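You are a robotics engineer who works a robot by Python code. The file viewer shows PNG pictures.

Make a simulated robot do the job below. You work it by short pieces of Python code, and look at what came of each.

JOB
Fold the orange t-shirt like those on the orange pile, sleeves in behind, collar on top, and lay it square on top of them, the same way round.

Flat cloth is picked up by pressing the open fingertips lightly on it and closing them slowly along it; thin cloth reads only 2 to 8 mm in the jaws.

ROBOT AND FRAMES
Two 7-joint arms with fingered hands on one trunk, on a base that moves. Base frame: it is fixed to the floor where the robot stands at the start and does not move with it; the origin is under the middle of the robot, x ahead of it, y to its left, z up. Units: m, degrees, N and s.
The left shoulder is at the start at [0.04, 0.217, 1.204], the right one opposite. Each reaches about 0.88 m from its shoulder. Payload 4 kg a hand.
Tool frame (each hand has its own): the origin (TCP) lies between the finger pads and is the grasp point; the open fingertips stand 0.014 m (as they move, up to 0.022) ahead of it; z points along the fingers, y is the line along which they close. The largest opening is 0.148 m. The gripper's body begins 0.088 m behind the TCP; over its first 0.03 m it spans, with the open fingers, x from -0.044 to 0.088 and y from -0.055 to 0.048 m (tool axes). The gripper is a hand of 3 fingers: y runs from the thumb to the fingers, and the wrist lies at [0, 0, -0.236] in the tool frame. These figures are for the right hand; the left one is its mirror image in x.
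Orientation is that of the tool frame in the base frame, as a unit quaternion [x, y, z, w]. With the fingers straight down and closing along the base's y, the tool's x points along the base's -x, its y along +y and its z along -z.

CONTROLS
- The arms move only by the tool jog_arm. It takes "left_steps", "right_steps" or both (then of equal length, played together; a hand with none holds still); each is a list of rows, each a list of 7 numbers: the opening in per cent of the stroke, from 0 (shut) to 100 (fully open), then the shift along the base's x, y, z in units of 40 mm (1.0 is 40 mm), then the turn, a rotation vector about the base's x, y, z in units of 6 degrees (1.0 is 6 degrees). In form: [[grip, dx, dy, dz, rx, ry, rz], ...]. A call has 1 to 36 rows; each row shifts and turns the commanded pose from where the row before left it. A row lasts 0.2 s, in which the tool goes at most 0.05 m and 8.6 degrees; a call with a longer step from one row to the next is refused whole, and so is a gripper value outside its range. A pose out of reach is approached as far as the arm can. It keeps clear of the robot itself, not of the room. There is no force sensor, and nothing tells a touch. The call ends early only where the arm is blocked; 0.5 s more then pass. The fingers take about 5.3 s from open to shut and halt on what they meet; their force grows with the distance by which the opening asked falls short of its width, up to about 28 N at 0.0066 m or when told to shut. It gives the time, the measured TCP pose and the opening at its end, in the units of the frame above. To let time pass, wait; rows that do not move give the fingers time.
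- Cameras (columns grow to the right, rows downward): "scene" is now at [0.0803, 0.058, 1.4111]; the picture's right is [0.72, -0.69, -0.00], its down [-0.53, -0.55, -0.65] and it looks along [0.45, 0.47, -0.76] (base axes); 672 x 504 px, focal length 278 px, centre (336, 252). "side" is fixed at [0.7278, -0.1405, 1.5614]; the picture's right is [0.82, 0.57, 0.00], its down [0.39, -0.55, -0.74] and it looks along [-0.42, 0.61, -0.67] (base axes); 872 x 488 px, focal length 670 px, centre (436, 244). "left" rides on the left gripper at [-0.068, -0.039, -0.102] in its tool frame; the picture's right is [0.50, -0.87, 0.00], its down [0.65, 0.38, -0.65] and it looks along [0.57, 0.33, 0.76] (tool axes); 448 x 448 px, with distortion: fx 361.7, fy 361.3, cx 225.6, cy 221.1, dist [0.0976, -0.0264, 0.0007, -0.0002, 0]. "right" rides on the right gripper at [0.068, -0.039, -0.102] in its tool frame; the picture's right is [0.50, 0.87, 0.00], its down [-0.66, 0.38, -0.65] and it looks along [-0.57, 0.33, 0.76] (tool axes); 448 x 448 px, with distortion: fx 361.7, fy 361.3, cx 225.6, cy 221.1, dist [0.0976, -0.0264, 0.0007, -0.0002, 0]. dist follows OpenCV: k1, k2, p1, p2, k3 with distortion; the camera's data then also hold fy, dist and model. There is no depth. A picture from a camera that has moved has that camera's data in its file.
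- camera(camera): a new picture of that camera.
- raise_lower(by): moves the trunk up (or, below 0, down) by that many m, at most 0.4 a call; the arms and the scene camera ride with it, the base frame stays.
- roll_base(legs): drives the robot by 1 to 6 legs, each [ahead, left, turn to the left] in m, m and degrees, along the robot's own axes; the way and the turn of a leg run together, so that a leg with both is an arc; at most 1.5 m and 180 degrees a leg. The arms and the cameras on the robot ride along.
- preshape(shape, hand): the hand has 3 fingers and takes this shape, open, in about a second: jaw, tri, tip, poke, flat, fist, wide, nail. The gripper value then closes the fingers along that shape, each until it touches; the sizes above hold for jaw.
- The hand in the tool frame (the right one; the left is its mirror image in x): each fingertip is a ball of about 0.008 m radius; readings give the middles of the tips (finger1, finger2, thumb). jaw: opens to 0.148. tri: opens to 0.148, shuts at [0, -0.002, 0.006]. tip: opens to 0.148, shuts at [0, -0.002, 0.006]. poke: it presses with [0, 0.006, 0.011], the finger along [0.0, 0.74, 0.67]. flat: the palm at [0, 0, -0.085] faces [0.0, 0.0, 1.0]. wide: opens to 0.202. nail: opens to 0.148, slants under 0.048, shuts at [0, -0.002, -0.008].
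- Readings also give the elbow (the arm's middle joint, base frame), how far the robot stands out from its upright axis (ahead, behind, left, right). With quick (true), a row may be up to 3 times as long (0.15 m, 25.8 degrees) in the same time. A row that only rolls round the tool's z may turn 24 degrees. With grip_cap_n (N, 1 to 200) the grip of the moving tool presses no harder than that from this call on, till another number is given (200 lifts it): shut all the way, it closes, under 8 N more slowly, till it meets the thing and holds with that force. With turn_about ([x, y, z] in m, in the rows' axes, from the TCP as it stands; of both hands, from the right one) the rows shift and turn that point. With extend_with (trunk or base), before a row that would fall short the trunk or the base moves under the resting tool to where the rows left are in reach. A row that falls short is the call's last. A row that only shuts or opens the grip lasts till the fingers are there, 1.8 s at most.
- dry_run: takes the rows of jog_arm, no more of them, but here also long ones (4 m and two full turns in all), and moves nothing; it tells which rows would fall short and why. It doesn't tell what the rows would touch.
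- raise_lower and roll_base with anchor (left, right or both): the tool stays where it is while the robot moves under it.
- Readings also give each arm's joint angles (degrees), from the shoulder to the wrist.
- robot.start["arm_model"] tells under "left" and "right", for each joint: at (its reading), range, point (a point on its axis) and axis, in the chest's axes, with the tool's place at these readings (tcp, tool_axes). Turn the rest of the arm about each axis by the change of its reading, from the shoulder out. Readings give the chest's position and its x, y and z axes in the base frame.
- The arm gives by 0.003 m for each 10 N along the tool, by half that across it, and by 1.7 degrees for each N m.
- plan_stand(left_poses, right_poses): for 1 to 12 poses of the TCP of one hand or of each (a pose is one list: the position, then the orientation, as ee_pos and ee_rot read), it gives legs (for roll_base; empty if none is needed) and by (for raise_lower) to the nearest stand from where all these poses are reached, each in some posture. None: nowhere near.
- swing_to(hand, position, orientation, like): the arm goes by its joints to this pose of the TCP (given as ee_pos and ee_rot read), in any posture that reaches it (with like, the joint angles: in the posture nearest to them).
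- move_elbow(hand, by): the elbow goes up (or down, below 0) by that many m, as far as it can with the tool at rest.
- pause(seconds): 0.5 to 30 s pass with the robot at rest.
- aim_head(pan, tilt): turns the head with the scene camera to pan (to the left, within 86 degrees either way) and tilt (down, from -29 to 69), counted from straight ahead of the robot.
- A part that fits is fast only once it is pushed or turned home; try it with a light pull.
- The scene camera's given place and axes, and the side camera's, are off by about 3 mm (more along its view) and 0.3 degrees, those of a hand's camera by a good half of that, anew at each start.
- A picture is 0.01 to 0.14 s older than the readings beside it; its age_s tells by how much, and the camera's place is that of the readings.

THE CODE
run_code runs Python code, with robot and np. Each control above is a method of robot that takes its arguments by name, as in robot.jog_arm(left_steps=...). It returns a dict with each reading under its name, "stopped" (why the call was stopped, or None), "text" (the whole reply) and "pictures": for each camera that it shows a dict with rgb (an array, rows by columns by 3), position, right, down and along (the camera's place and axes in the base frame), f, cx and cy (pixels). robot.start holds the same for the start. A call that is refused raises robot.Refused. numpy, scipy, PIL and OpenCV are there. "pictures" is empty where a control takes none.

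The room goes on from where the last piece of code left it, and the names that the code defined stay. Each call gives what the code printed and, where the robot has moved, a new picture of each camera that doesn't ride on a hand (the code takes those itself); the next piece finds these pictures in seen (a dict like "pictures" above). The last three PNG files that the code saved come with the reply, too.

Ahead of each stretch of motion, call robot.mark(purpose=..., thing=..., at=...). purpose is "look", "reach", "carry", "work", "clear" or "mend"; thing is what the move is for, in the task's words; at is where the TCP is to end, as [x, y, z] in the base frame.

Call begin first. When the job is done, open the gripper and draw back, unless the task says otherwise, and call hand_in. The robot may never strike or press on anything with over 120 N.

Request:
begin()

```text
The code runs in /workdir/runs/start0.
time_s: 0.0
left_ee_pos: [0.3852, 0.4942, 1.0707]
left_ee_rot: [0.0, 1.0, 0.0, 0.0]
left_gripper_width: 0.148
left_shape: jaw
left_fingertips: [[-0.071, 0.041, 0.0054], [0.0709, 0.0413, 0.0061], [0.0, -0.0813, 0.0054]]
left_joint angles: [95.3, -3.7, 76.2, 103.6, 35.6, 128.3, 122.6]
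left_elbow: [0.404, 0.222, 1.246]
right_ee_pos: [0.3779, 0.0623, 1.1603]
right_ee_rot: [0.001, 1.0, 0.0, -0.002]
right_gripper_width: 0.148
right_shape: jaw
right_fingertips: [[0.0715, 0.0405, 0.0067], [-0.0711, 0.0423, 0.0053], [-0.0001, -0.0817, 0.0059]]
right_joint angles: [109.4, 3.7, -76.5, 97.4, -113.3, 126.5, 143.5]
right_elbow: [0.383, -0.211, 1.333]
trunk travel left (down, up): [-0.375, 0.131]
robot x, y, heading: [0.0013, -0.001, -0.0]
stands out: [0.48, 0.28, 0.56, 0.28]
chest position: [0.0056, 0.0015, 1.2036]
chest axes: [[1.0, 0.0, -0.0047], [0.0, 1.0, -0.0013], [0.0047, 0.0013, 1.0]]
head pan, tilt: [46.3, 49.2]
at 0 s; pictures: scene, side
```

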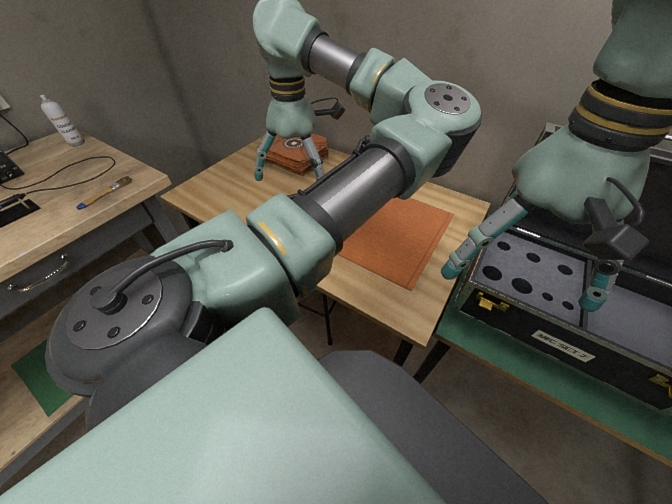

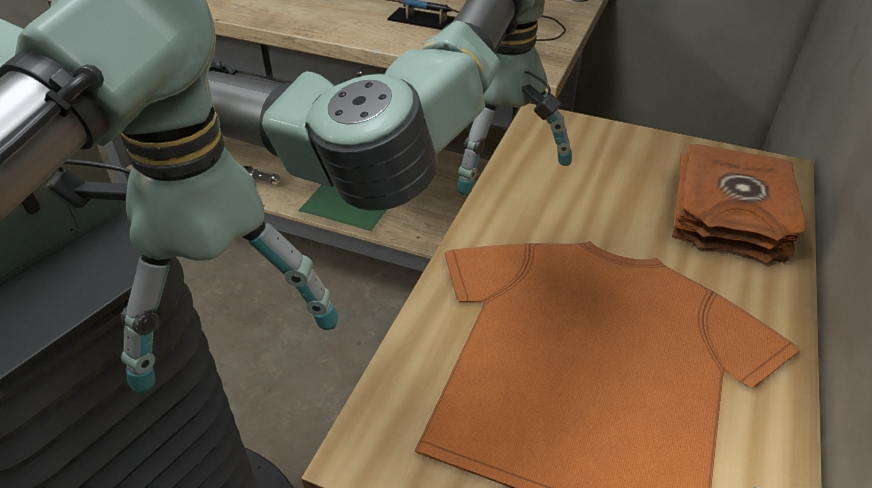

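```python
import numpy as np, json
from PIL import Image
s=robot.start
print(s.keys())
for k,v in s.items():
    if k not in('pictures','text'): print(k,v)
for c,p in s['pictures'].items():
    print(c,{k:v for k,v in p.items() if k!='rgb'})
pics={}
for c in ['left','right','side','scene']:
    r=robot.camera(camera=c); p=r['pictures'][c]; pics[c]=p
    print(c,{k:v for k,v in p.items() if k!='rgb'})
Image.fromarray(pics['side']['rgb']).resize((1744,976),Image.LANCZOS).save('side.png')
Image.fromarray(np.hstack([pics['left']['rgb'],pics['right']['rgb']])).resize((1792,896),Image.LANCZOS).save('hands.png')
Image.fromarray(pics['scene']['rgb']).resize((1344,1008),Image.LANCZOS).save('scene.png')
```

```text
dict_keys(['stopped', 'text', 'time_s', 'left_ee_pos', 'left_ee_rot', 'left_gripper_width', 'left_shape', 'left_fingertips', 'left_joint angles', 'left_elbow', 'right_ee_pos', 'right_ee_rot', 'right_gripper_width', 'right_shape', 'right_fingertips', 'right_joint angles', 'right_elbow', 'trunk travel left (down, up)', 'robot x, y, heading', 'stands out', 'chest position', 'chest axes', 'head pan, tilt', 'pictures', 'arm_model'])
stopped None
time_s 0.0
left_ee_pos [0.3852, 0.4942, 1.0707]
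left_ee_rot [0.0, 1.0, 0.0, 0.0]
left_gripper_width 0.148
left_shape jaw
left_fingertips [[-0.071, 0.041, 0.0054], [0.0709, 0.0413, 0.0061], [0.0, -0.0813, 0.0054]]
left_joint angles [95.3, -3.7, 76.2, 103.6, 35.6, 128.3, 122.6]
left_elbow [0.404, 0.222, 1.246]
right_ee_pos [0.3779, 0.0623, 1.1603]
right_ee_rot [0.001, 1.0, 0.0, -0.002]
right_gripper_width 0.148
right_shape jaw
right_fingertips [[0.0715, 0.0405, 0.0067], [-0.0711, 0.0423, 0.0053], [-0.0001, -0.0817, 0.0059]]
right_joint angles [109.4, 3.7, -76.5, 97.4, -113.3, 126.5, 143.5]
right_elbow [0.383, -0.211, 1.333]
trunk travel left (down, up) [-0.375, 0.131]
robot x, y, heading [0.0013, -0.001, -0.0]
stands out [0.48, 0.28, 0.56, 0.28]
chest position [0.0056, 0.0015, 1.2036]
chest axes [[1.0, 0.0, -0.0047], [0.0, 1.0, -0.0013], [0.0047, 0.0013, 1.0]]
head pan, tilt [46.3, 49.2]
arm_model {'left': {'at': [95.34, -3.74, 76.21, 103.65, 35.61, 128.32, 122.61], 'range': [[-66.0, 170.0], [-23.0, 147.0], [-147.0, 147.0], [2.0, 144.0], [-164.0, 164.0], [-164.0, 164.0], [-172.0, 172.0]], 'point': [[0.0344, 0.1449, 0.0012], [0.0344, 0.215, 0.0013], [0.1432, 0.2079, 0.0119], [0.3983, 0.2203, 0.0442], [0.4102, 0.3103, 0.0679], [0.3732, 0.491, 0.1084], [0.3737, 0.4911, 0.0534]], 'axis': [[0.0, -1.0, -0.0013], [-0.0977, -0.0013, 0.9952], [-0.9931, 0.0654, -0.0974], [-0.1104, -0.2391, 0.9647], [0.1957, -0.9569, -0.2148], [-0.4712, -0.7301, 0.4949], [-0.0085, -0.0018, 1.0]], 'slides': [False, False, False, False, False, False, False], 'tcp': [0.3752, 0.4915, -0.1272], 'tool_axes': [[-1.0, 0.0004, -0.0085], [0.0004, 1.0, 0.0018], [0.0085, 0.0018, -1.0]]}, 'right': {'at': [109.45, 3.69, -76.45, 97.4, -113.27, 126.5, 143.48], 'range': [[-66.0, 170.0], [-23.0, 147.0], [-147.0, 147.0], [2.0, 144.0], [-164.0, 164.0], [-164.0, 164.0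], [-172.0, 172.0]], 'point': [[0.0344, -0.1479, 0.0008], [0.0344, -0.2181, 0.0007], [0.1373, -0.2252, 0.0376], [0.3769, -0.2126, 0.1309], [0.3923, -0.1246, 0.1595], [0.3657, 0.0587, 0.1968], [0.366, 0.0588, 0.1418]], 'axis': [[0.0, -1.0, -0.0013], [0.3373, 0.0012, -0.9414], [0.9394, -0.0648, 0.3365], [-0.3421, -0.2349, 0.9098], [-0.1409, 0.9701, 0.1976], [-0.6924, 0.5174, -0.5028], [0.0057, 0.0026, -1.0]], 'slides': [False, False, False, False, False, False, False], 'tcp': [0.367, 0.0593, -0.0389], 'tool_axes': [[-1.0, 0.0012, -0.0057], [0.0011, 1.0, 0.0026], [0.0057, 0.0026, -1.0]]}}
scene {'position': array([0.0803, 0.058 , 1.4111]), 'right': array([ 0.723 , -0.6909, -0.0025]), 'down': array([-0.5257, -0.5478, -0.6508]), 'along': array([ 0.4483,  0.4718, -0.7593]), 'f': 278.3, 'cx': 336.0, 'cy': 252.0, 'age_s': 0.039}
right {'position': array([0.3101, 0.0236, 1.2634]), 'right': array([-4.980e-01,  8.672e-01,  7.000e-04]), 'down': array([0.6577, 0.377 , 0.6522]), 'along': array([ 0.5653,  0.3253, -0.7581]), 'f': 361.7, 'cx': 225.6, 'cy': 221.1, 'fy': 361.3, 'dist': array([ 0.0976, -0.0264,  0.0007, -0.0002,  0.    ]), 'model': 'radial', 'age_s': 0.045}
left {'position': array([0.4537, 0.4557, 1.1712]), 'right': array([-5.015e-01, -8.652e-01,  8.000e-04]), 'down': array([-0.6549,  0.3801,  0.6532]), 'along': array([-0.5654,  0.327 , -0.7572]), 'f': 361.7, 'cx': 225.6, 'cy': 221.1, 'fy': 361.3, 'dist': array([ 0.0976, -0.0264,  0.0007, -0.0002,  0.    ]), 'model': 'radial', 'age_s': 0.056}
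side {'position': array([ 0.7278, -0.1405,  1.5614]), 'right': array([0.819 , 0.5738, 0.    ]), 'down': array([ 0.3863, -0.5513, -0.7395]), 'along': array([-0.4244,  0.6056, -0.6731]), 'f': 670.4, 'cx': 436.0, 'cy': 244.0, 'age_s': 0.044}
left {'position': array([0.4537, 0.4557, 1.1712]), 'right': array([-5.015e-01, -8.652e-01,  8.000e-04]), 'down': array([-0.6549,  0.3801,  0.6532]), 'along': array([-0.5654,  0.327 , -0.7572]), 'f': 361.7, 'cx': 225.6, 'cy': 221.1, 'fy': 361.3, 'dist': array([ 0.0976, -0.0264,  0.0007, -0.0002,  0.    ]), 'model': 'radial', 'age_s': 0.056}
right {'position': array([0.3101, 0.0236, 1.2634]), 'right': array([-4.980e-01,  8.672e-01,  7.000e-04]), 'down': array([0.6577, 0.377 , 0.6522]), 'along': array([ 0.5653,  0.3253, -0.7581]), 'f': 361.7, 'cx': 225.6, 'cy': 221.1, 'fy': 361.3, 'dist': array([ 0.0976, -0.0264,  0.0007, -0.0002,  0.    ]), 'model': 'radial', 'age_s': 0.045}
side {'position': array([ 0.7278, -0.1405,  1.5614]), 'right': array([0.819 , 0.5738, 0.    ]), 'down': array([ 0.3863, -0.5513, -0.7395]), 'along': array([-0.4244,  0.6056, -0.6731]), 'f': 670.4, 'cx': 436.0, 'cy': 244.0, 'age_s': 0.044}
scene {'position': array([0.0803, 0.058 , 1.4111]), 'right': array([ 0.723 , -0.6909, -0.0025]), 'down': array([-0.5257, -0.5478, -0.6508]), 'along': array([ 0.4483,  0.4718, -0.7593]), 'f': 278.3, 'cx': 336.0, 'cy': 252.0, 'age_s': 0.039}
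at 0 s; pictures: side.png, hands.png, scene.png
```

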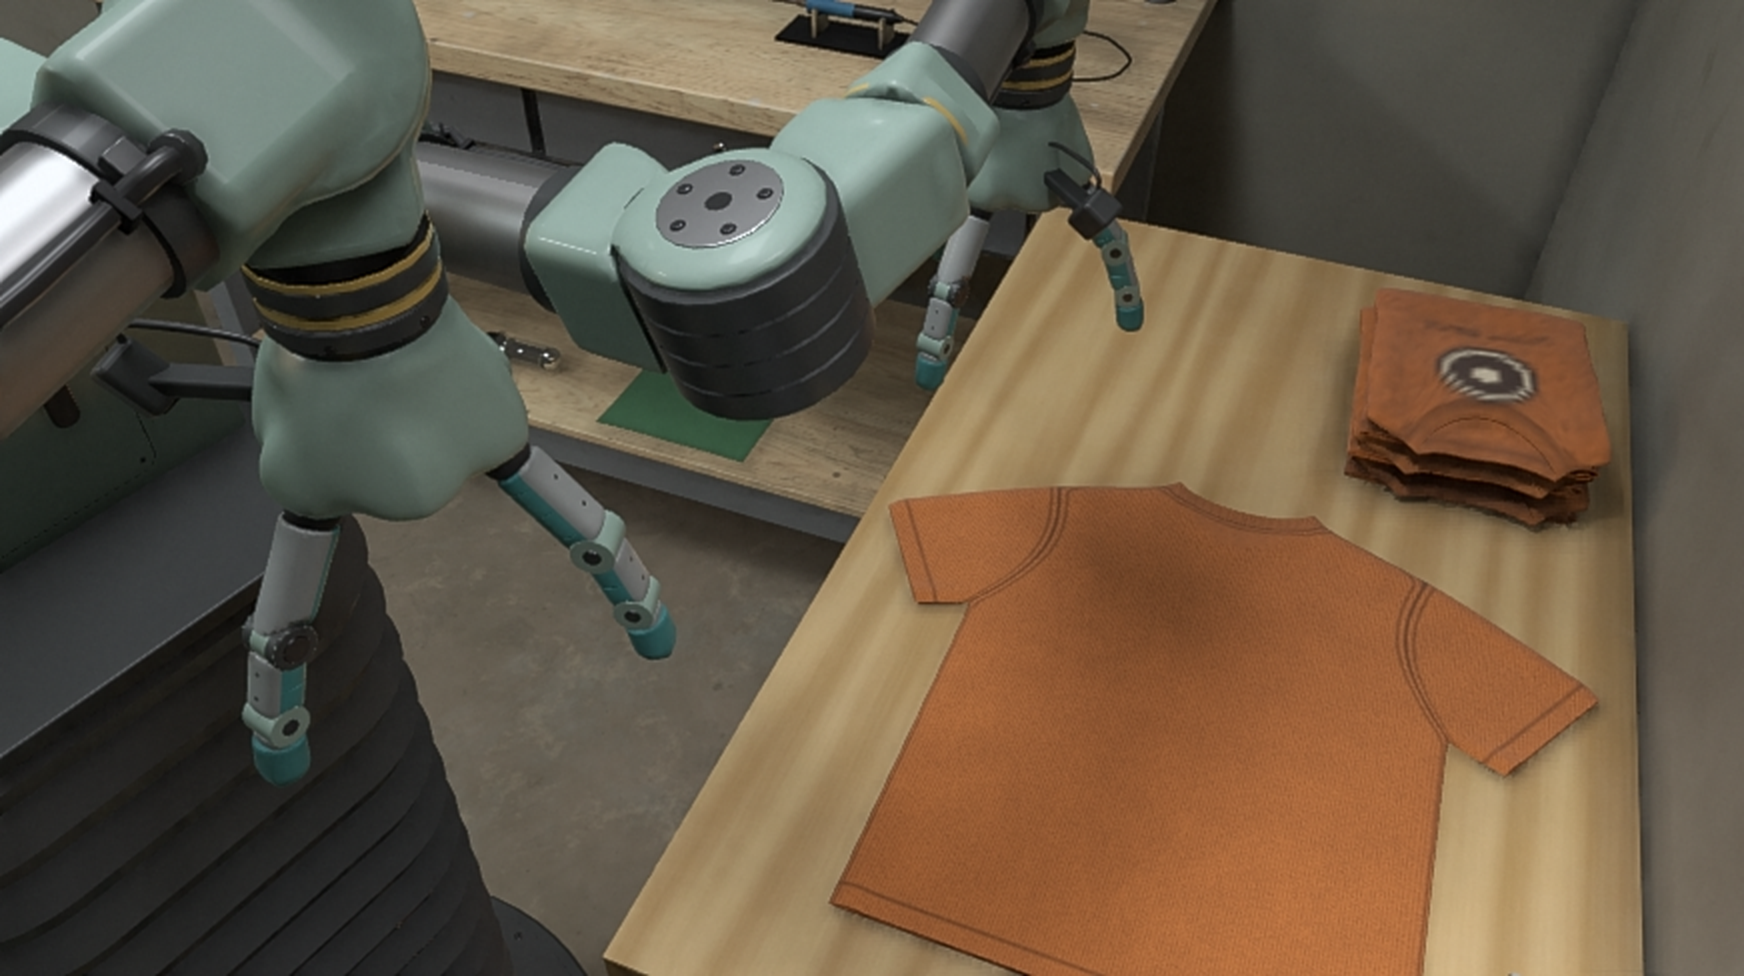

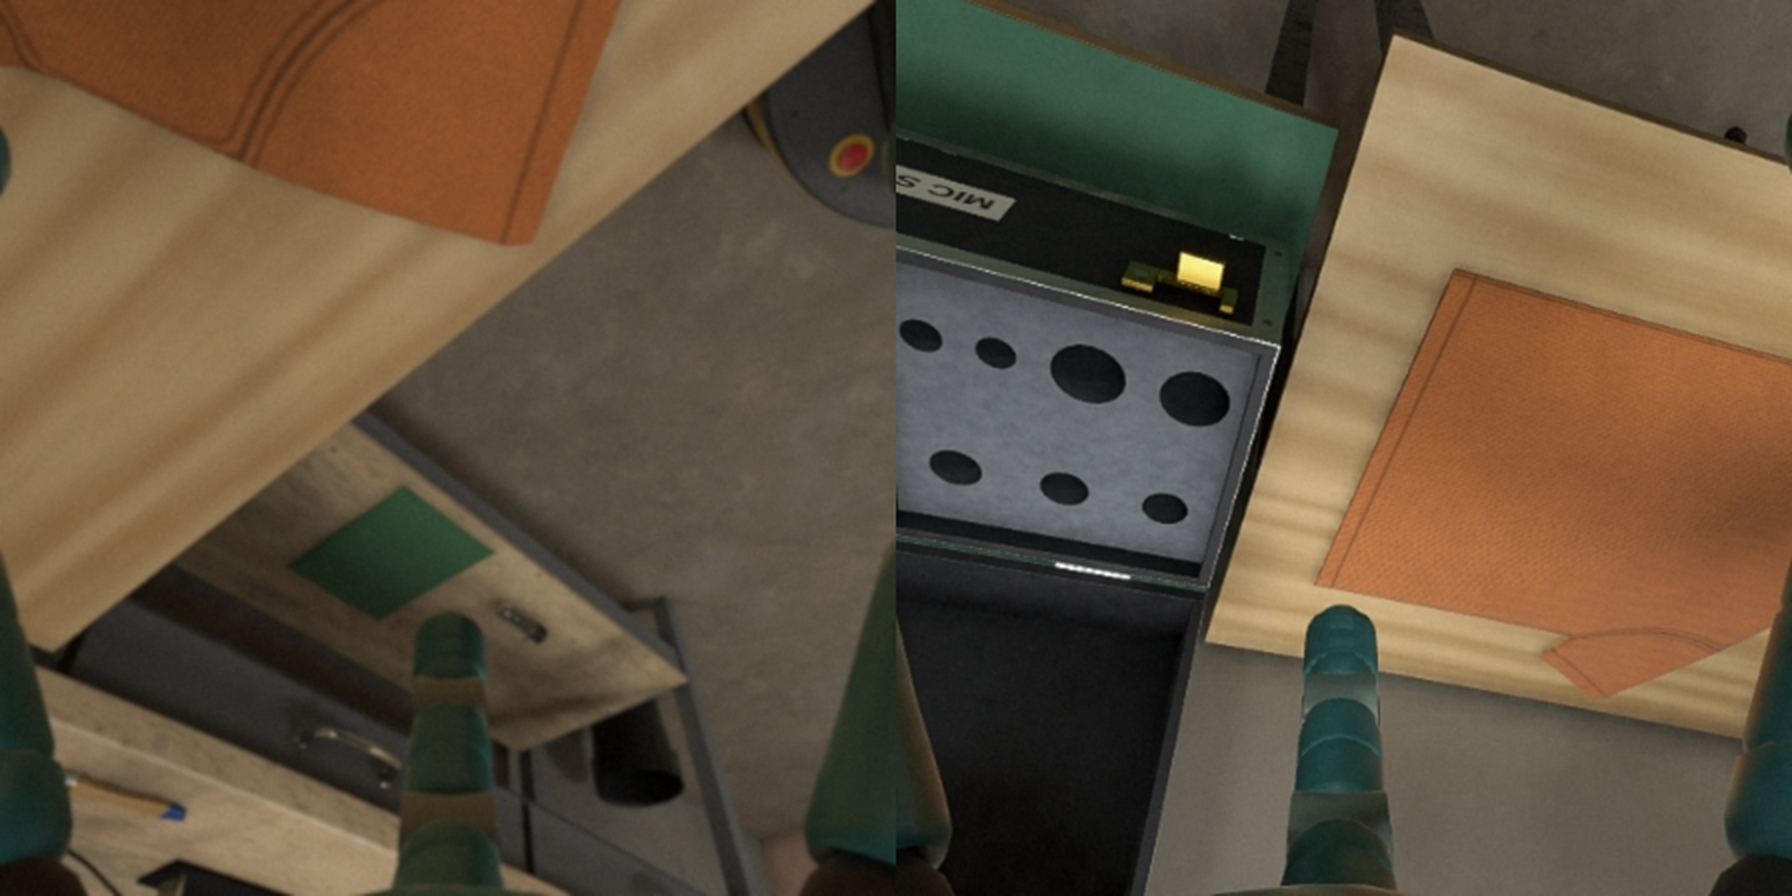

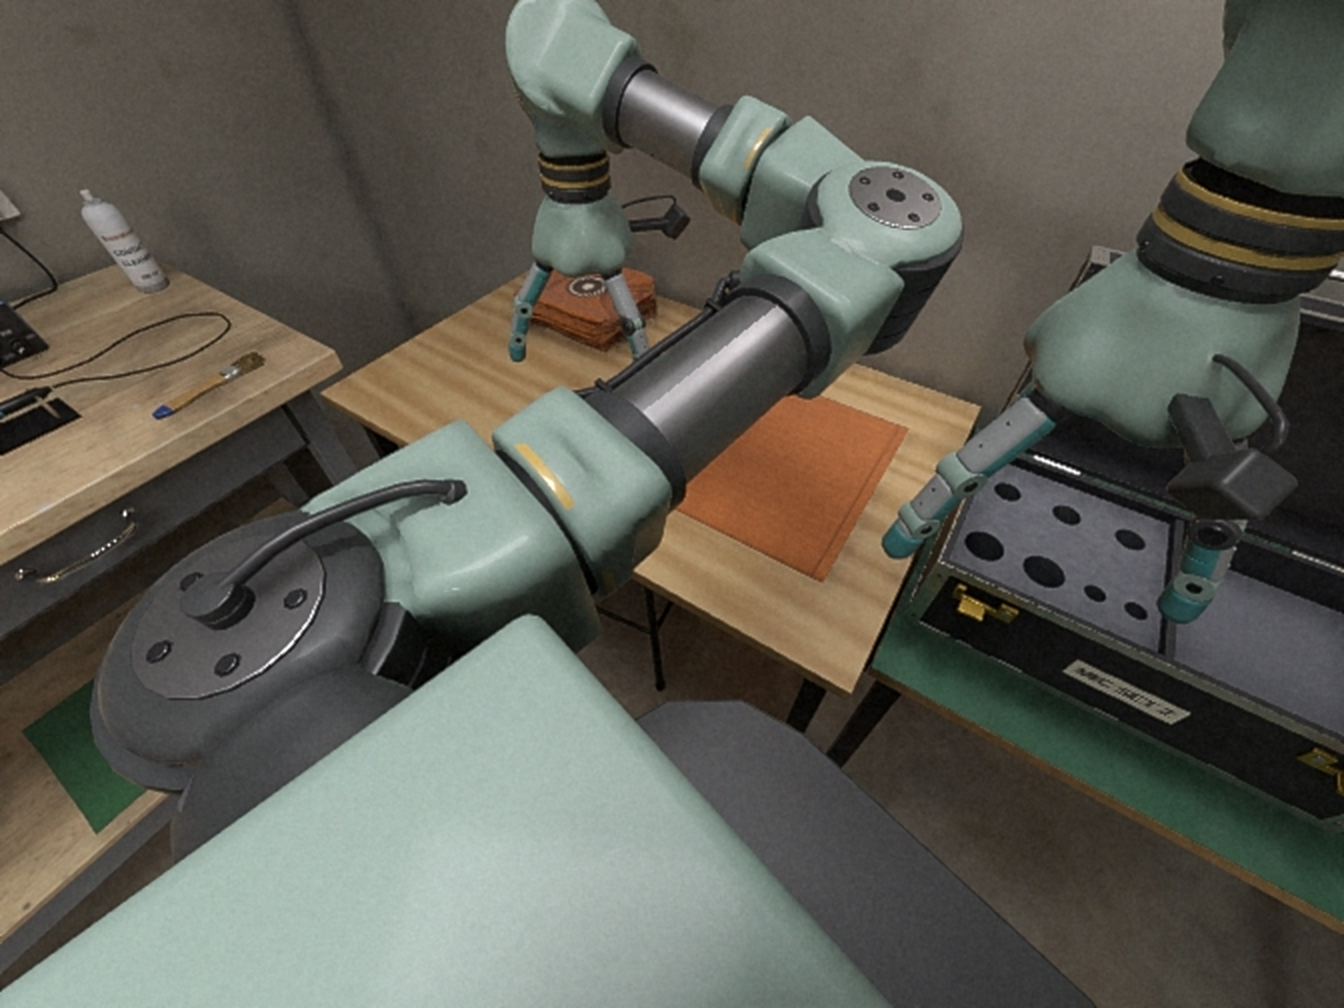

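```python
import cv2
def ray(p,u,v):
    if 'dist' in p:
        K=np.array([[p['f'],0,p['cx']],[0,p['fy'],p['cy']],[0,0,1]])
        x,y=cv2.undistortPoints(np.array([[[u,v]]],float),K,np.array(p['dist']))[0,0]
    else:
        x=(u-p['cx'])/p['f']; y=(v-p['cy'])/p['f']
    d=x*np.array(p['right'])+y*np.array(p['down'])+np.array(p['along'])
    return np.array(p['position']),d/np.linalg.norm(d)
def onz(p,u,v,z):
    o,d=ray(p,u,v); return o+d*(z-o[2])/d[2]
def tri(*obs):
    A=np.zeros((3,3));b=np.zeros(3);rs=[]
    for p,u,v in obs:
        o,d=ray(p,u,v);M=np.eye(3)-np.outer(d,d);A+=M;b+=M@o;rs.append((o,M))
    X=np.linalg.solve(A,b)
    return X,[round(float(np.linalg.norm(M@(X-o))),4) for o,M in rs]
def proj(p,X):
    X=np.atleast_2d(X)-np.array(p['position'])
    z=X@np.array(p['along']);x=X@np.array(p['right'])/z;y=X@np.array(p['down'])/z
    if 'dist' in p:
        k1,k2,p1,p2,k3=p['dist'];r2=x*x+y*y;g=1+k1*r2+k2*r2*r2
        x,y=x*g+2*p1*x*y+p2*(r2+2*x*x),y*g+p1*(r2+2*y*y)+2*p2*x*y
        return np.stack([p['cx']+p['f']*x,p['cy']+p['fy']*y],-1)
    return np.stack([p['cx']+p['f']*x,p['cy']+p['f']*y],-1)
np.set_printoptions(precision=4,suppress=True)
S,C,L,R=pics['side'],pics['scene'],pics['left'],pics['right']
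print('hem near',tri((S,832/2,903/2),(C,823/2,581/2),(R,(1455-896)/2,269/2)))
print('hem far',tri((C,908/2,429/2),(R,(1316-896)/2,584/2)))
print('table corner near',tri((S,605/2,957/2),(C,851/2,692/2),(R,(1394-896)/2,35/2)))
print('table corner far right',tri((C,980/2,406/2),(R,(1206-896)/2,641/2)))
print('table corner near left',tri((S,1062/2,208/2),(C,321/2,394/2),(L,52/2,652/2)))
print('sleeve near top',tri((S,890/2,503/2),(L,532/2,243/2)))
print('sleeve far top',tri((S,1598/2,702/2),(R,(1600-896)/2,699/2)))
print('sleeve far bot',tri((S,1505/2,775/2),(R,(1542-896)/2,657/2)))
```

```text
hem near (array([0.4649, 0.1951, 0.839 ]), [0.0012, 0.0032, 0.0025])
hem far (array([0.835 , 0.2891, 0.7984]), [0.0017, 0.0017])
table corner near (array([0.3759, 0.0927, 0.8352]), [0.0008, 0.0033, 0.0027])
table corner far right (array([1.0151, 0.2425, 0.7727]), [0.0029, 0.0029])
table corner near left (array([0.1699, 0.9964, 0.827 ]), [0.0062, 0.0026, 0.0059])
sleeve near top (array([0.2971, 0.5003, 0.842 ]), [0.0011, 0.0011])
sleeve far top (array([0.8006, 0.6135, 0.8445]), [0.0024, 0.0024])
sleeve far bot (array([0.7662, 0.5088, 0.85  ]), [0.0002, 0.0002])
at 0 s; pictures: none, as the robot has not moved
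```

```python
def topview(p,z,x0=0.1,x1=1.0,y0=0.0,y1=1.2,res=0.001,grid=True):
    # image up = +y, right = +x
    xs=np.arange(x0,x1,res);ys=np.arange(y1,y0,-res)
    X,Y=np.meshgrid(xs,ys);P=np.stack([X.ravel(),Y.ravel(),np.full(X.size,z)],-1)
    uv=proj(p,P).astype(np.float32)
    dep=(P-np.array(p['position']))@np.array(p['along'])
    uv[dep<0.02]=-10
    im=cv2.remap(p['rgb'],uv[:,0].reshape(X.shape)-0.5,uv[:,1].reshape(X.shape)-0.5,cv2.INTER_CUBIC)
    im=np.ascontiguousarray(im)
    if grid:
        for x in np.arange(np.ceil(x0*10)/10,x1,0.1):
            c=int(round((x-x0)/res));cv2.line(im,(c,0),(c,im.shape[0]),(0,255,255),1);cv2.putText(im,'%.1f'%x,(c+2,12),0,0.45,(255,255,255),1)
        for y in np.arange(np.ceil(y0*10)/10,y1,0.1):
            r=int(round((y1-y)/res));cv2.line(im,(0,r),(im.shape[1],r),(0,255,255),1);cv2.putText(im,'%.1f'%y,(2,r-2),0,0.45,(255,255,255),1)
    return im
Image.fromarray(np.hstack([topview(S,0.838),topview(R,0.838)])).save('top.png')
Image.fromarray(S['rgb'][130:280,650:830]).resize((1260,1050),Image.BICUBIC).save('pile.png')
Image.fromarray(C['rgb'][120:190,250:340]).resize((1260,980),Image.BICUBIC).save('pile2.png')
```

```text
at 0 s; pictures: top.png, pile.png, pile2.png
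```

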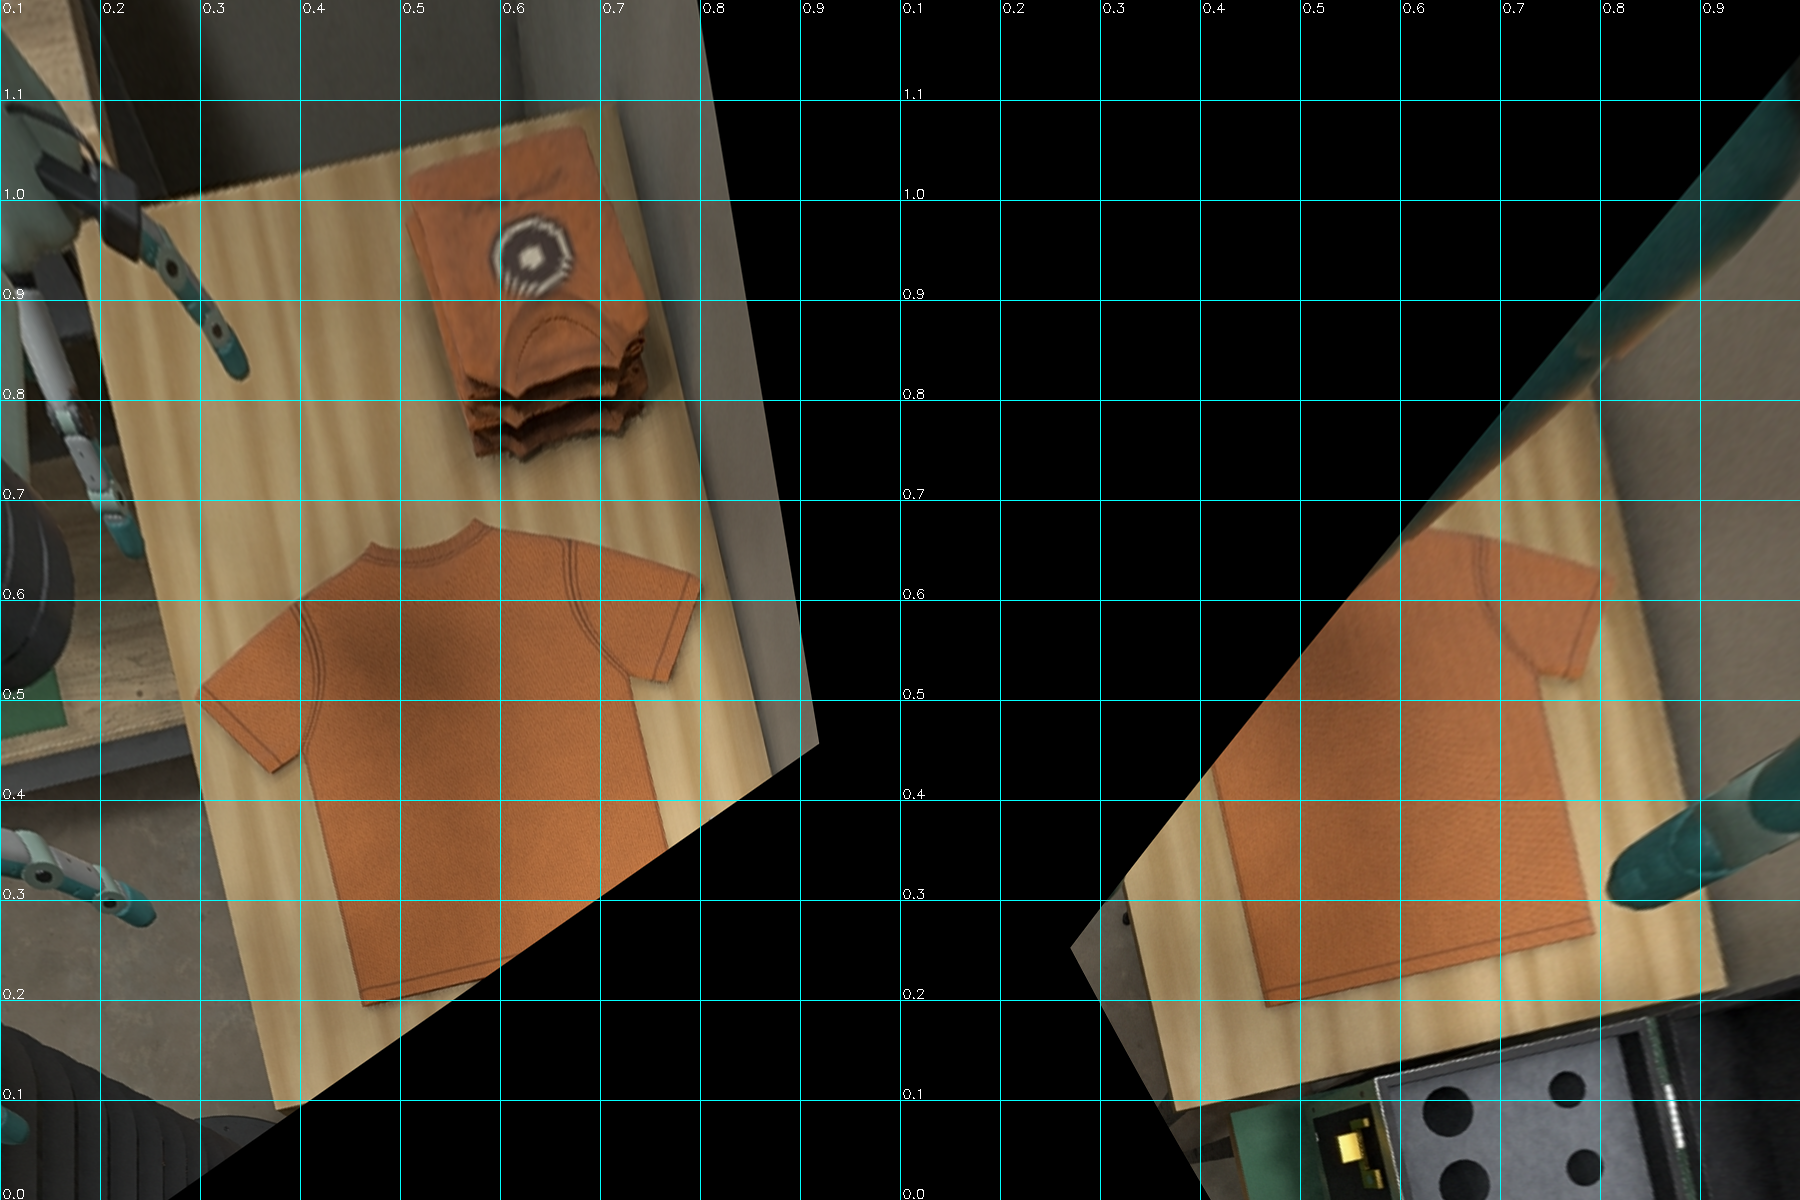

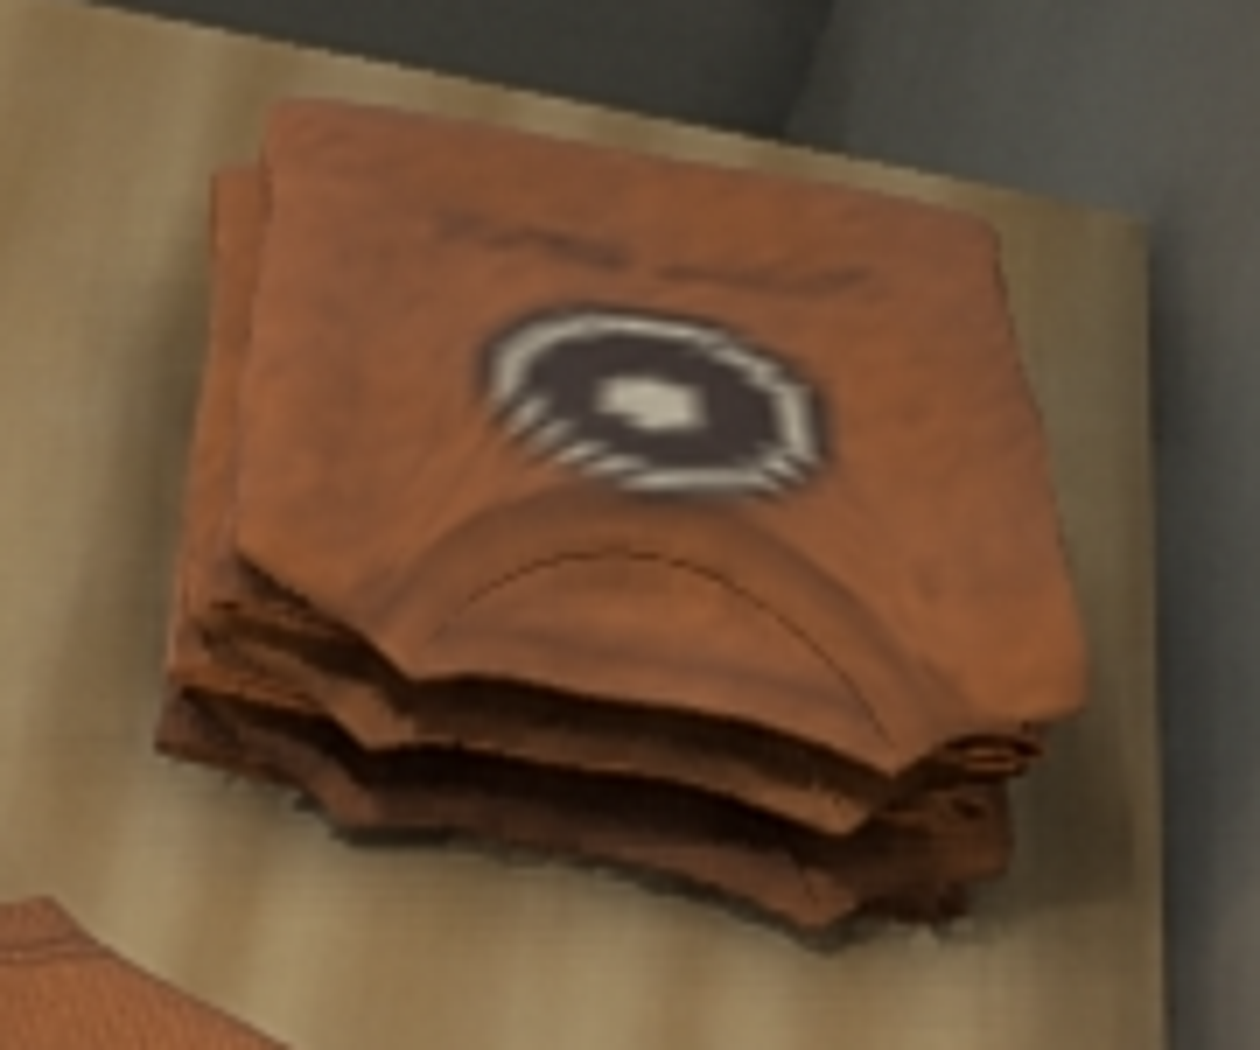

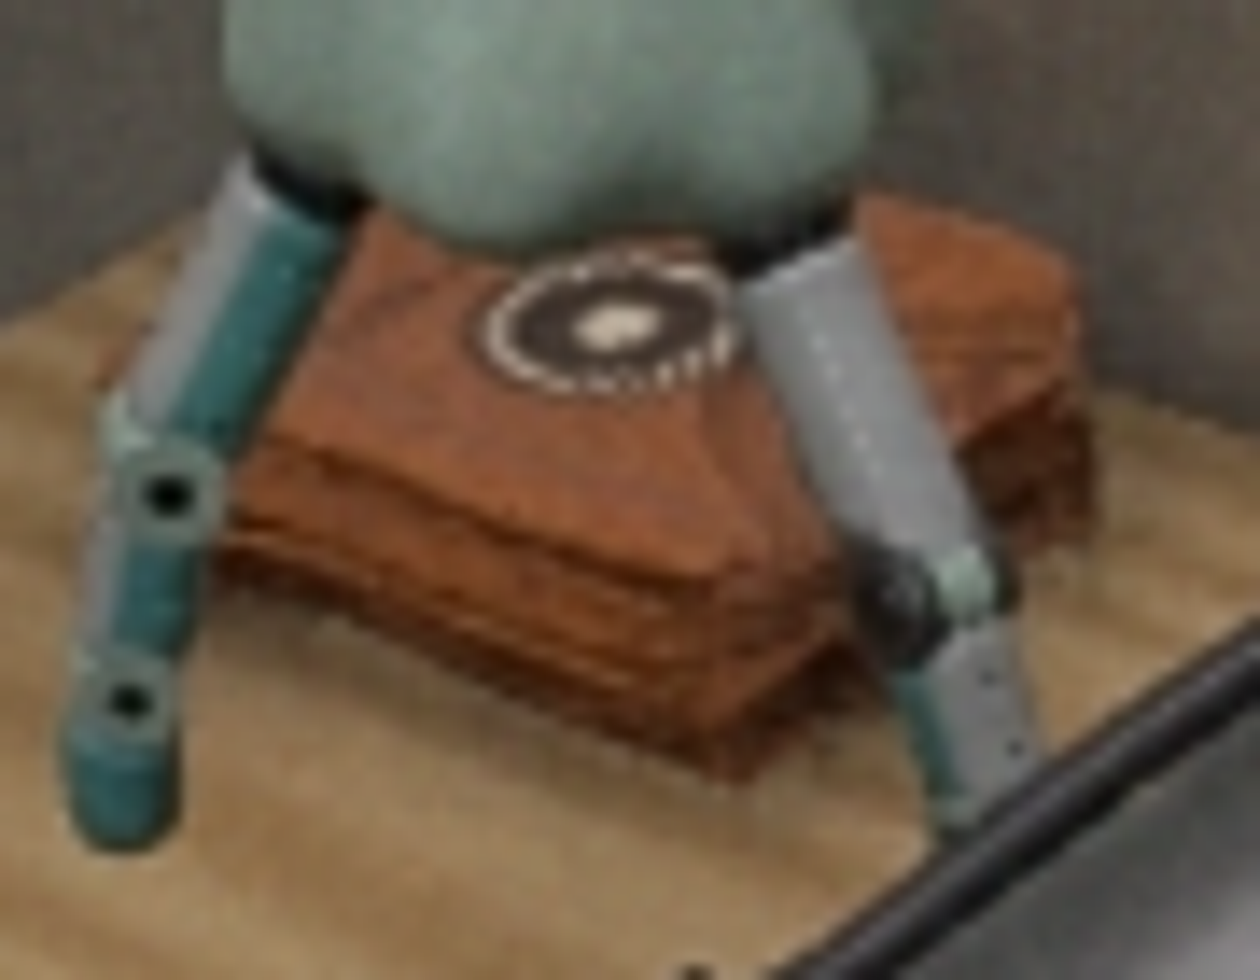

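```python
th=np.radians(12.4);O=np.array([0.376,0.092]);ea=np.array([np.cos(th),np.sin(th)]);eb=np.array([-np.sin(th),np.cos(th)])
def ab(P):
    P=np.array(P);d=P[:2]-O;return np.array([d@ea,d@eb]+list(P[2:]))
def xy(a,b,z=None):
    p=O+a*ea+b*eb;return p if z is None else np.array([p[0],p[1],z])
def axisdist(p,u,v):
    o,d=ray(p,u,v);t=-(o[:2]@d[:2])/(d[:2]@d[:2]);P=o+t*d;return P,np.linalg.norm(P[:2])
for u,v in[(350,520),(368,570),(400,650),(440,760),(480,850),(500,920),(585,970),(520,905)]:
    print((u,v),axisdist(S,u/2,v/2))
X,e=tri((S,1113/2,183/2),(C,335/2,352/2));print('bench corner',X,e,ab(X))
X,e=tri((S,650+650/7,130+400/7),(C,250+615/14,120+325/14));print('logo',X,e,ab(X))
X,e=tri((S,650+238/7,130+548/7),(C,250+715/14,120+578/14));print('pile top near shoulder',X,e,ab(X))
X,e=tri((S,650+1085/7,130+705/7),(C,250+1075/14,120+275/14));print('pile top far shoulder',X,e,ab(X))
X,e=tri((S,650+158/7,130+750/7),(C,250+725/14,120+780/14));print('pile bottom near shoulder',X,e,ab(X))
X,e=tri((S,745/2,459/2),(C,97/2,833/2));print('mat corner',X,e,ab(X))
X,e=tri((S,745/2,459/2),(L,405/2,486/2));print('mat corner',X,e,ab(X))
for n,u,v in [('b front edge',0,545),('b front edge',170,450),('b end',130,262)]:
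    P=onz(C,u/2,v/2,0.9);print(n,P,ab(P))
for n,u,v in [('b front edge',430,50),('b front edge',800,118),('b end',1215,0)]:
    P=onz(S,u/2,v/2,0.9);print(n,P,ab(P))
for n,p,u,v in [('leg foot',C,660/2,688/2),('leg foot',R,(1735-896)/2,135/2)]:
    P=onz(p,u,v,0);print(n,P,ab(P))
Image.fromarray(C['rgb'][260:420,280:480]).resize((1400,1120),Image.BICUBIC).point(lambda v:min(255,v*2)).save('legs.png')
```

```text
(350, 520) (array([0.0905, 0.1799, 0.9616]), np.float64(0.20139520720090315))
(368, 570) (array([0.0904, 0.1799, 0.9153]), np.float64(0.20132704823959557))
(400, 650) (array([0.0917, 0.1813, 0.8333]), np.float64(0.20321463998557796))
(440, 760) (array([0.0919, 0.1815, 0.7033]), np.float64(0.20348168962113378))
(480, 850) (array([0.096 , 0.1858, 0.5759]), np.float64(0.20914828214120743))
(500, 920) (array([0.0933, 0.183 , 0.4645]), np.float64(0.20541145711491435))
(585, 970) (array([0.1381, 0.2237, 0.36  ]), np.float64(0.2628696316072808))
(520, 905) (array([0.108 , 0.1979, 0.4835]), np.float64(0.22544049109205871))
bench corner [0.2231 1.0149 0.8697] [0.0066, 0.0066] [0.0488 0.9342 0.8697]
logo [0.6374 0.8653 0.8931] [0.0022, 0.0022] [0.4213 0.6992 0.8931]
pile top near shoulder [0.5784 0.7515 0.8954] [0.0009, 0.0009] [0.3393 0.6007 0.8954]
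pile top far shoulder [0.7469 0.8077 0.8915] [0.0003, 0.0003] [0.5159 0.6193 0.8915]
pile bottom near shoulder [0.5756 0.751  0.8371] [0.0037, 0.0037] [0.3364 0.6007 0.8371]
mat corner [-1.0628  1.7584 -0.7436] [0.0635, 0.0635] [-1.0473  1.9365 -0.7436]
mat corner [-0.2757  0.9698  0.2634] [0.0036, 0.0036] [-0.448   0.9972  0.2634]
b front edge [-0.2142  0.8623  0.9   ] [-0.411   0.8791  0.9   ]
b front edge [-0.0322  0.9036  0.9   ] [-0.2244  0.8803  0.9   ]
b end [0.051  1.5493 0.9   ] [-0.0045  1.4931  0.9   ]
b front edge [-0.5299  0.7738  0.9   ] [-0.7384  0.8604  0.9   ]
b front edge [-0.083   0.8846  0.9   ] [-0.2781  0.8726  0.9   ]
b end [0.1458 1.4199 0.9   ] [0.0603 1.3464 0.9   ]
leg foot [0.4553 0.5006 0.    ] [0.1652 0.382  0.    ]
leg foot [0.3567 0.7864 0.    ] [0.1303 0.6823 0.    ]
at 0 s; pictures: legs.png
```

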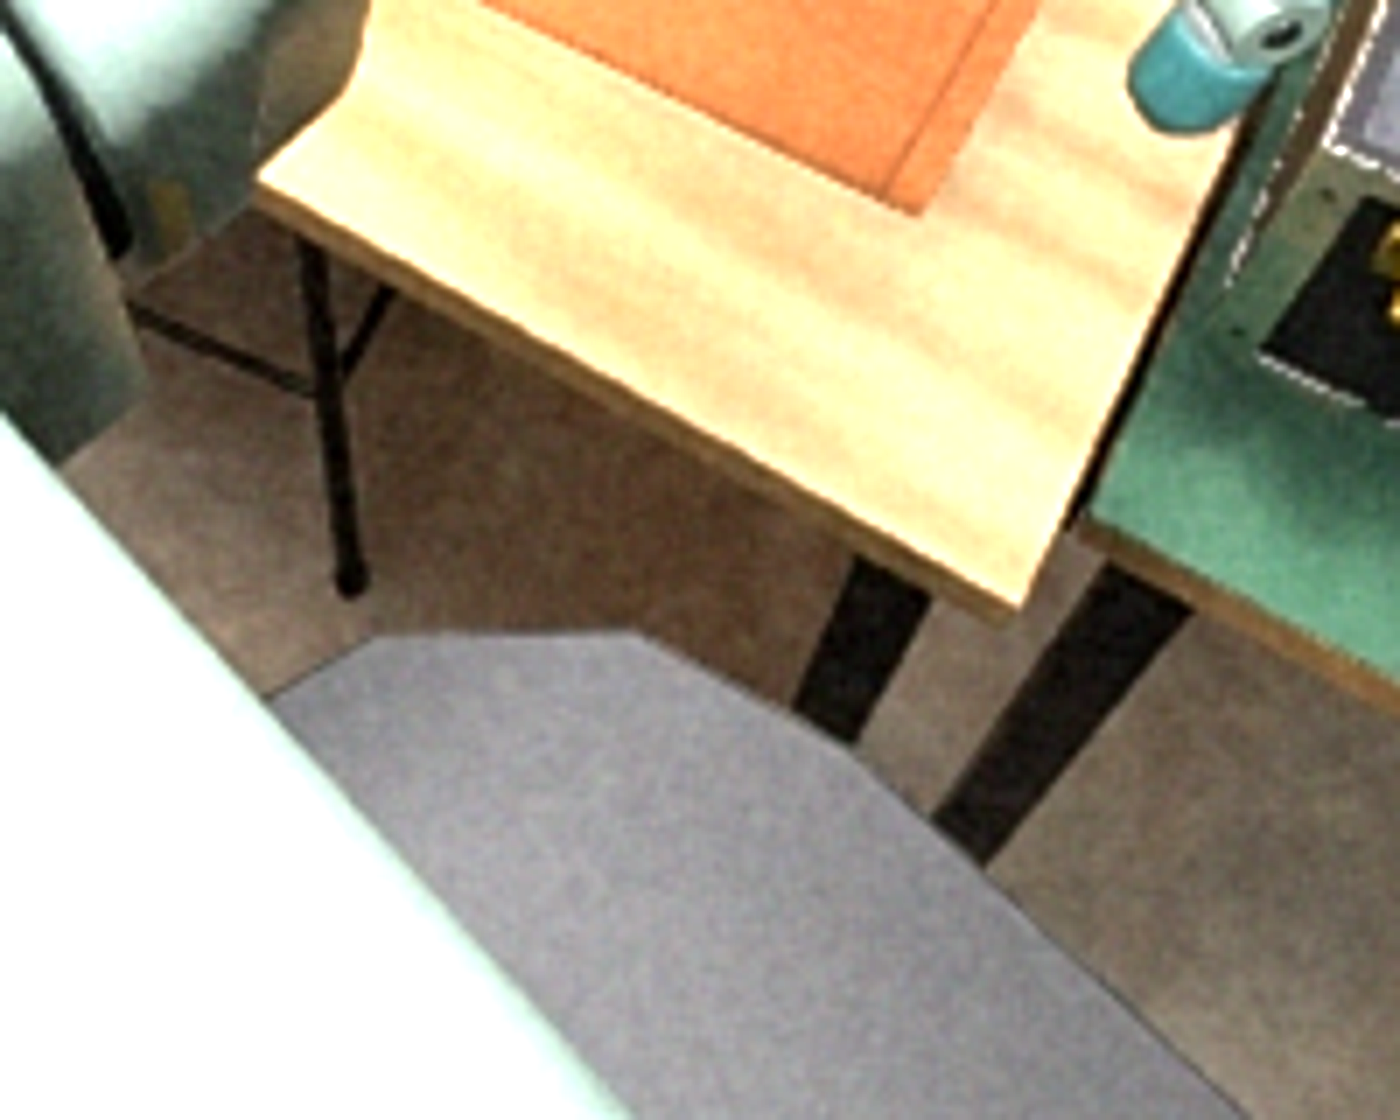

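```python
from scipy.spatial.transform import Rotation as Rot
from scipy.optimize import least_squares
for z in (0.96,1.0,1.04):
    print(z,[ (onz(C,280+u/7,260+v/7,z)[:2].round(3).tolist()) for u,v in [(270,695),(375,637),(635,632),(850,750),(1240,1110)]], onz(C,1090/2,1005/2,z))
for u,v in [(362,515),(255,420),(100,510),(0,570)]:
    print([onz(S,u/2,v/2,z)[:2].round(3).tolist() for z in (0.96,1.0,1.04)])
AM=robot.start['arm_model']
def fk(h,q):
    m=AM[h];Rm=np.eye(3);t=np.zeros(3);pts=[]
    for i in range(7):
        ax=np.array(m['axis'][i]);ax=ax/np.linalg.norm(ax);p=np.array(m['point'][i])
        pts.append(Rm@p+t)
        Ri=Rot.from_rotvec(ax*np.radians(q[i]-m['at'][i])).as_matrix()
        t=Rm@(p-Ri@p)+t;Rm=Rm@Ri
    return Rm@np.array(m['tcp'])+t,Rm@np.array(m['tool_axes']).T,np.array(pts)
for h in('left','right'):
    p,Rm,pts=fk(h,AM[h]['at']);print(h,p,Rm)
    p,Rm,pts=fk(h,[0,0,0,0,0,0,0]);print(h,p,Rm,pts)
    p,Rm,pts=fk(h,[90,0,0,2,0,90,0]);print(h,p,Rm,pts)
```

```text
0.96 [[0.17, 0.194], [0.196, 0.187], [0.241, 0.146], [0.256, 0.094], [0.256, -0.004]] [ 0.2538 -0.1229  0.96  ]
1.0 [[0.162, 0.182], [0.186, 0.175], [0.227, 0.138], [0.24, 0.091], [0.241, 0.002]] [ 0.2384 -0.1069  1.    ]
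1.04 [[0.154, 0.17], [0.176, 0.164], [0.213, 0.13], [0.225, 0.088], [0.225, 0.007]] [ 0.223  -0.0908  1.04  ]
[[0.091, 0.188], [0.134, 0.167], [0.176, 0.145]]
[[-0.049, 0.209], [0.003, 0.186], [0.054, 0.163]]
[[-0.053, 0.093], [-0.001, 0.078], [0.051, 0.062]]
[[-0.054, 0.026], [-0.002, 0.015], [0.05, 0.004]]
left [ 0.3752  0.4915 -0.1272] [[-1.      0.0004  0.0085]
 [ 0.0004  1.      0.0018]
 [-0.0085  0.0018 -1.    ]]
left [ 0.0386  0.2162 -0.8772] [[ 0.      1.      0.0045]
 [ 1.     -0.      0.0013]
 [ 0.0013  0.0045 -1.    ]] [[ 0.0344  0.1449  0.0012]
 [ 0.0344  0.215   0.0013]
 [ 0.0348  0.2152 -0.1083]
 [ 0.0661  0.2155 -0.3638]
 [ 0.0365  0.2156 -0.4528]
 [ 0.0374  0.2158 -0.6416]
 [ 0.0377  0.2159 -0.6966]]
left [0.729  0.3168 0.2203] [[ 0.4526 -0.8652  0.2159]
 [ 0.7505  0.5003  0.432 ]
 [-0.4817 -0.0335  0.8757]] [[0.0344 0.1449 0.0012]
 [0.0344 0.215  0.0013]
 [0.1439 0.2151 0.0017]
 [0.3995 0.215  0.033 ]
 [0.4895 0.215  0.0065]
 [0.6782 0.2149 0.014 ]
 [0.69   0.2387 0.0622]]
right [ 0.367   0.0593 -0.0389] [[-1.      0.0011  0.0057]
 [ 0.0012  1.      0.0026]
 [-0.0057  0.0026 -1.    ]]
right [ 0.0385 -0.217  -0.878 ] [[-0.0001  1.      0.0046]
 [ 1.      0.0002  0.0011]
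 [ 0.0011  0.0046 -1.    ]] [[ 0.0344 -0.1479  0.0008]
 [ 0.0344 -0.2181  0.0007]
 [ 0.0349 -0.218  -0.1088]
 [ 0.0662 -0.2176 -0.3644]
 [ 0.0365 -0.2176 -0.4534]
 [ 0.0374 -0.2173 -0.6423]
 [ 0.0377 -0.2173 -0.6973]]
right [ 0.729  -0.3205  0.2196] [[-0.4524 -0.8653  0.2157]
 [ 0.7493 -0.5    -0.4342]
 [ 0.4836 -0.0347  0.8746]] [[ 0.0344 -0.1479  0.0008]
 [ 0.0344 -0.2181  0.0007]
 [ 0.1439 -0.2181  0.0012]
 [ 0.3995 -0.2181  0.0325]
 [ 0.4894 -0.2181  0.0059]
 [ 0.6782 -0.2182  0.0134]
 [ 0.6901 -0.2421  0.0615]]
at 0 s; pictures: none, as the robot has not moved
```

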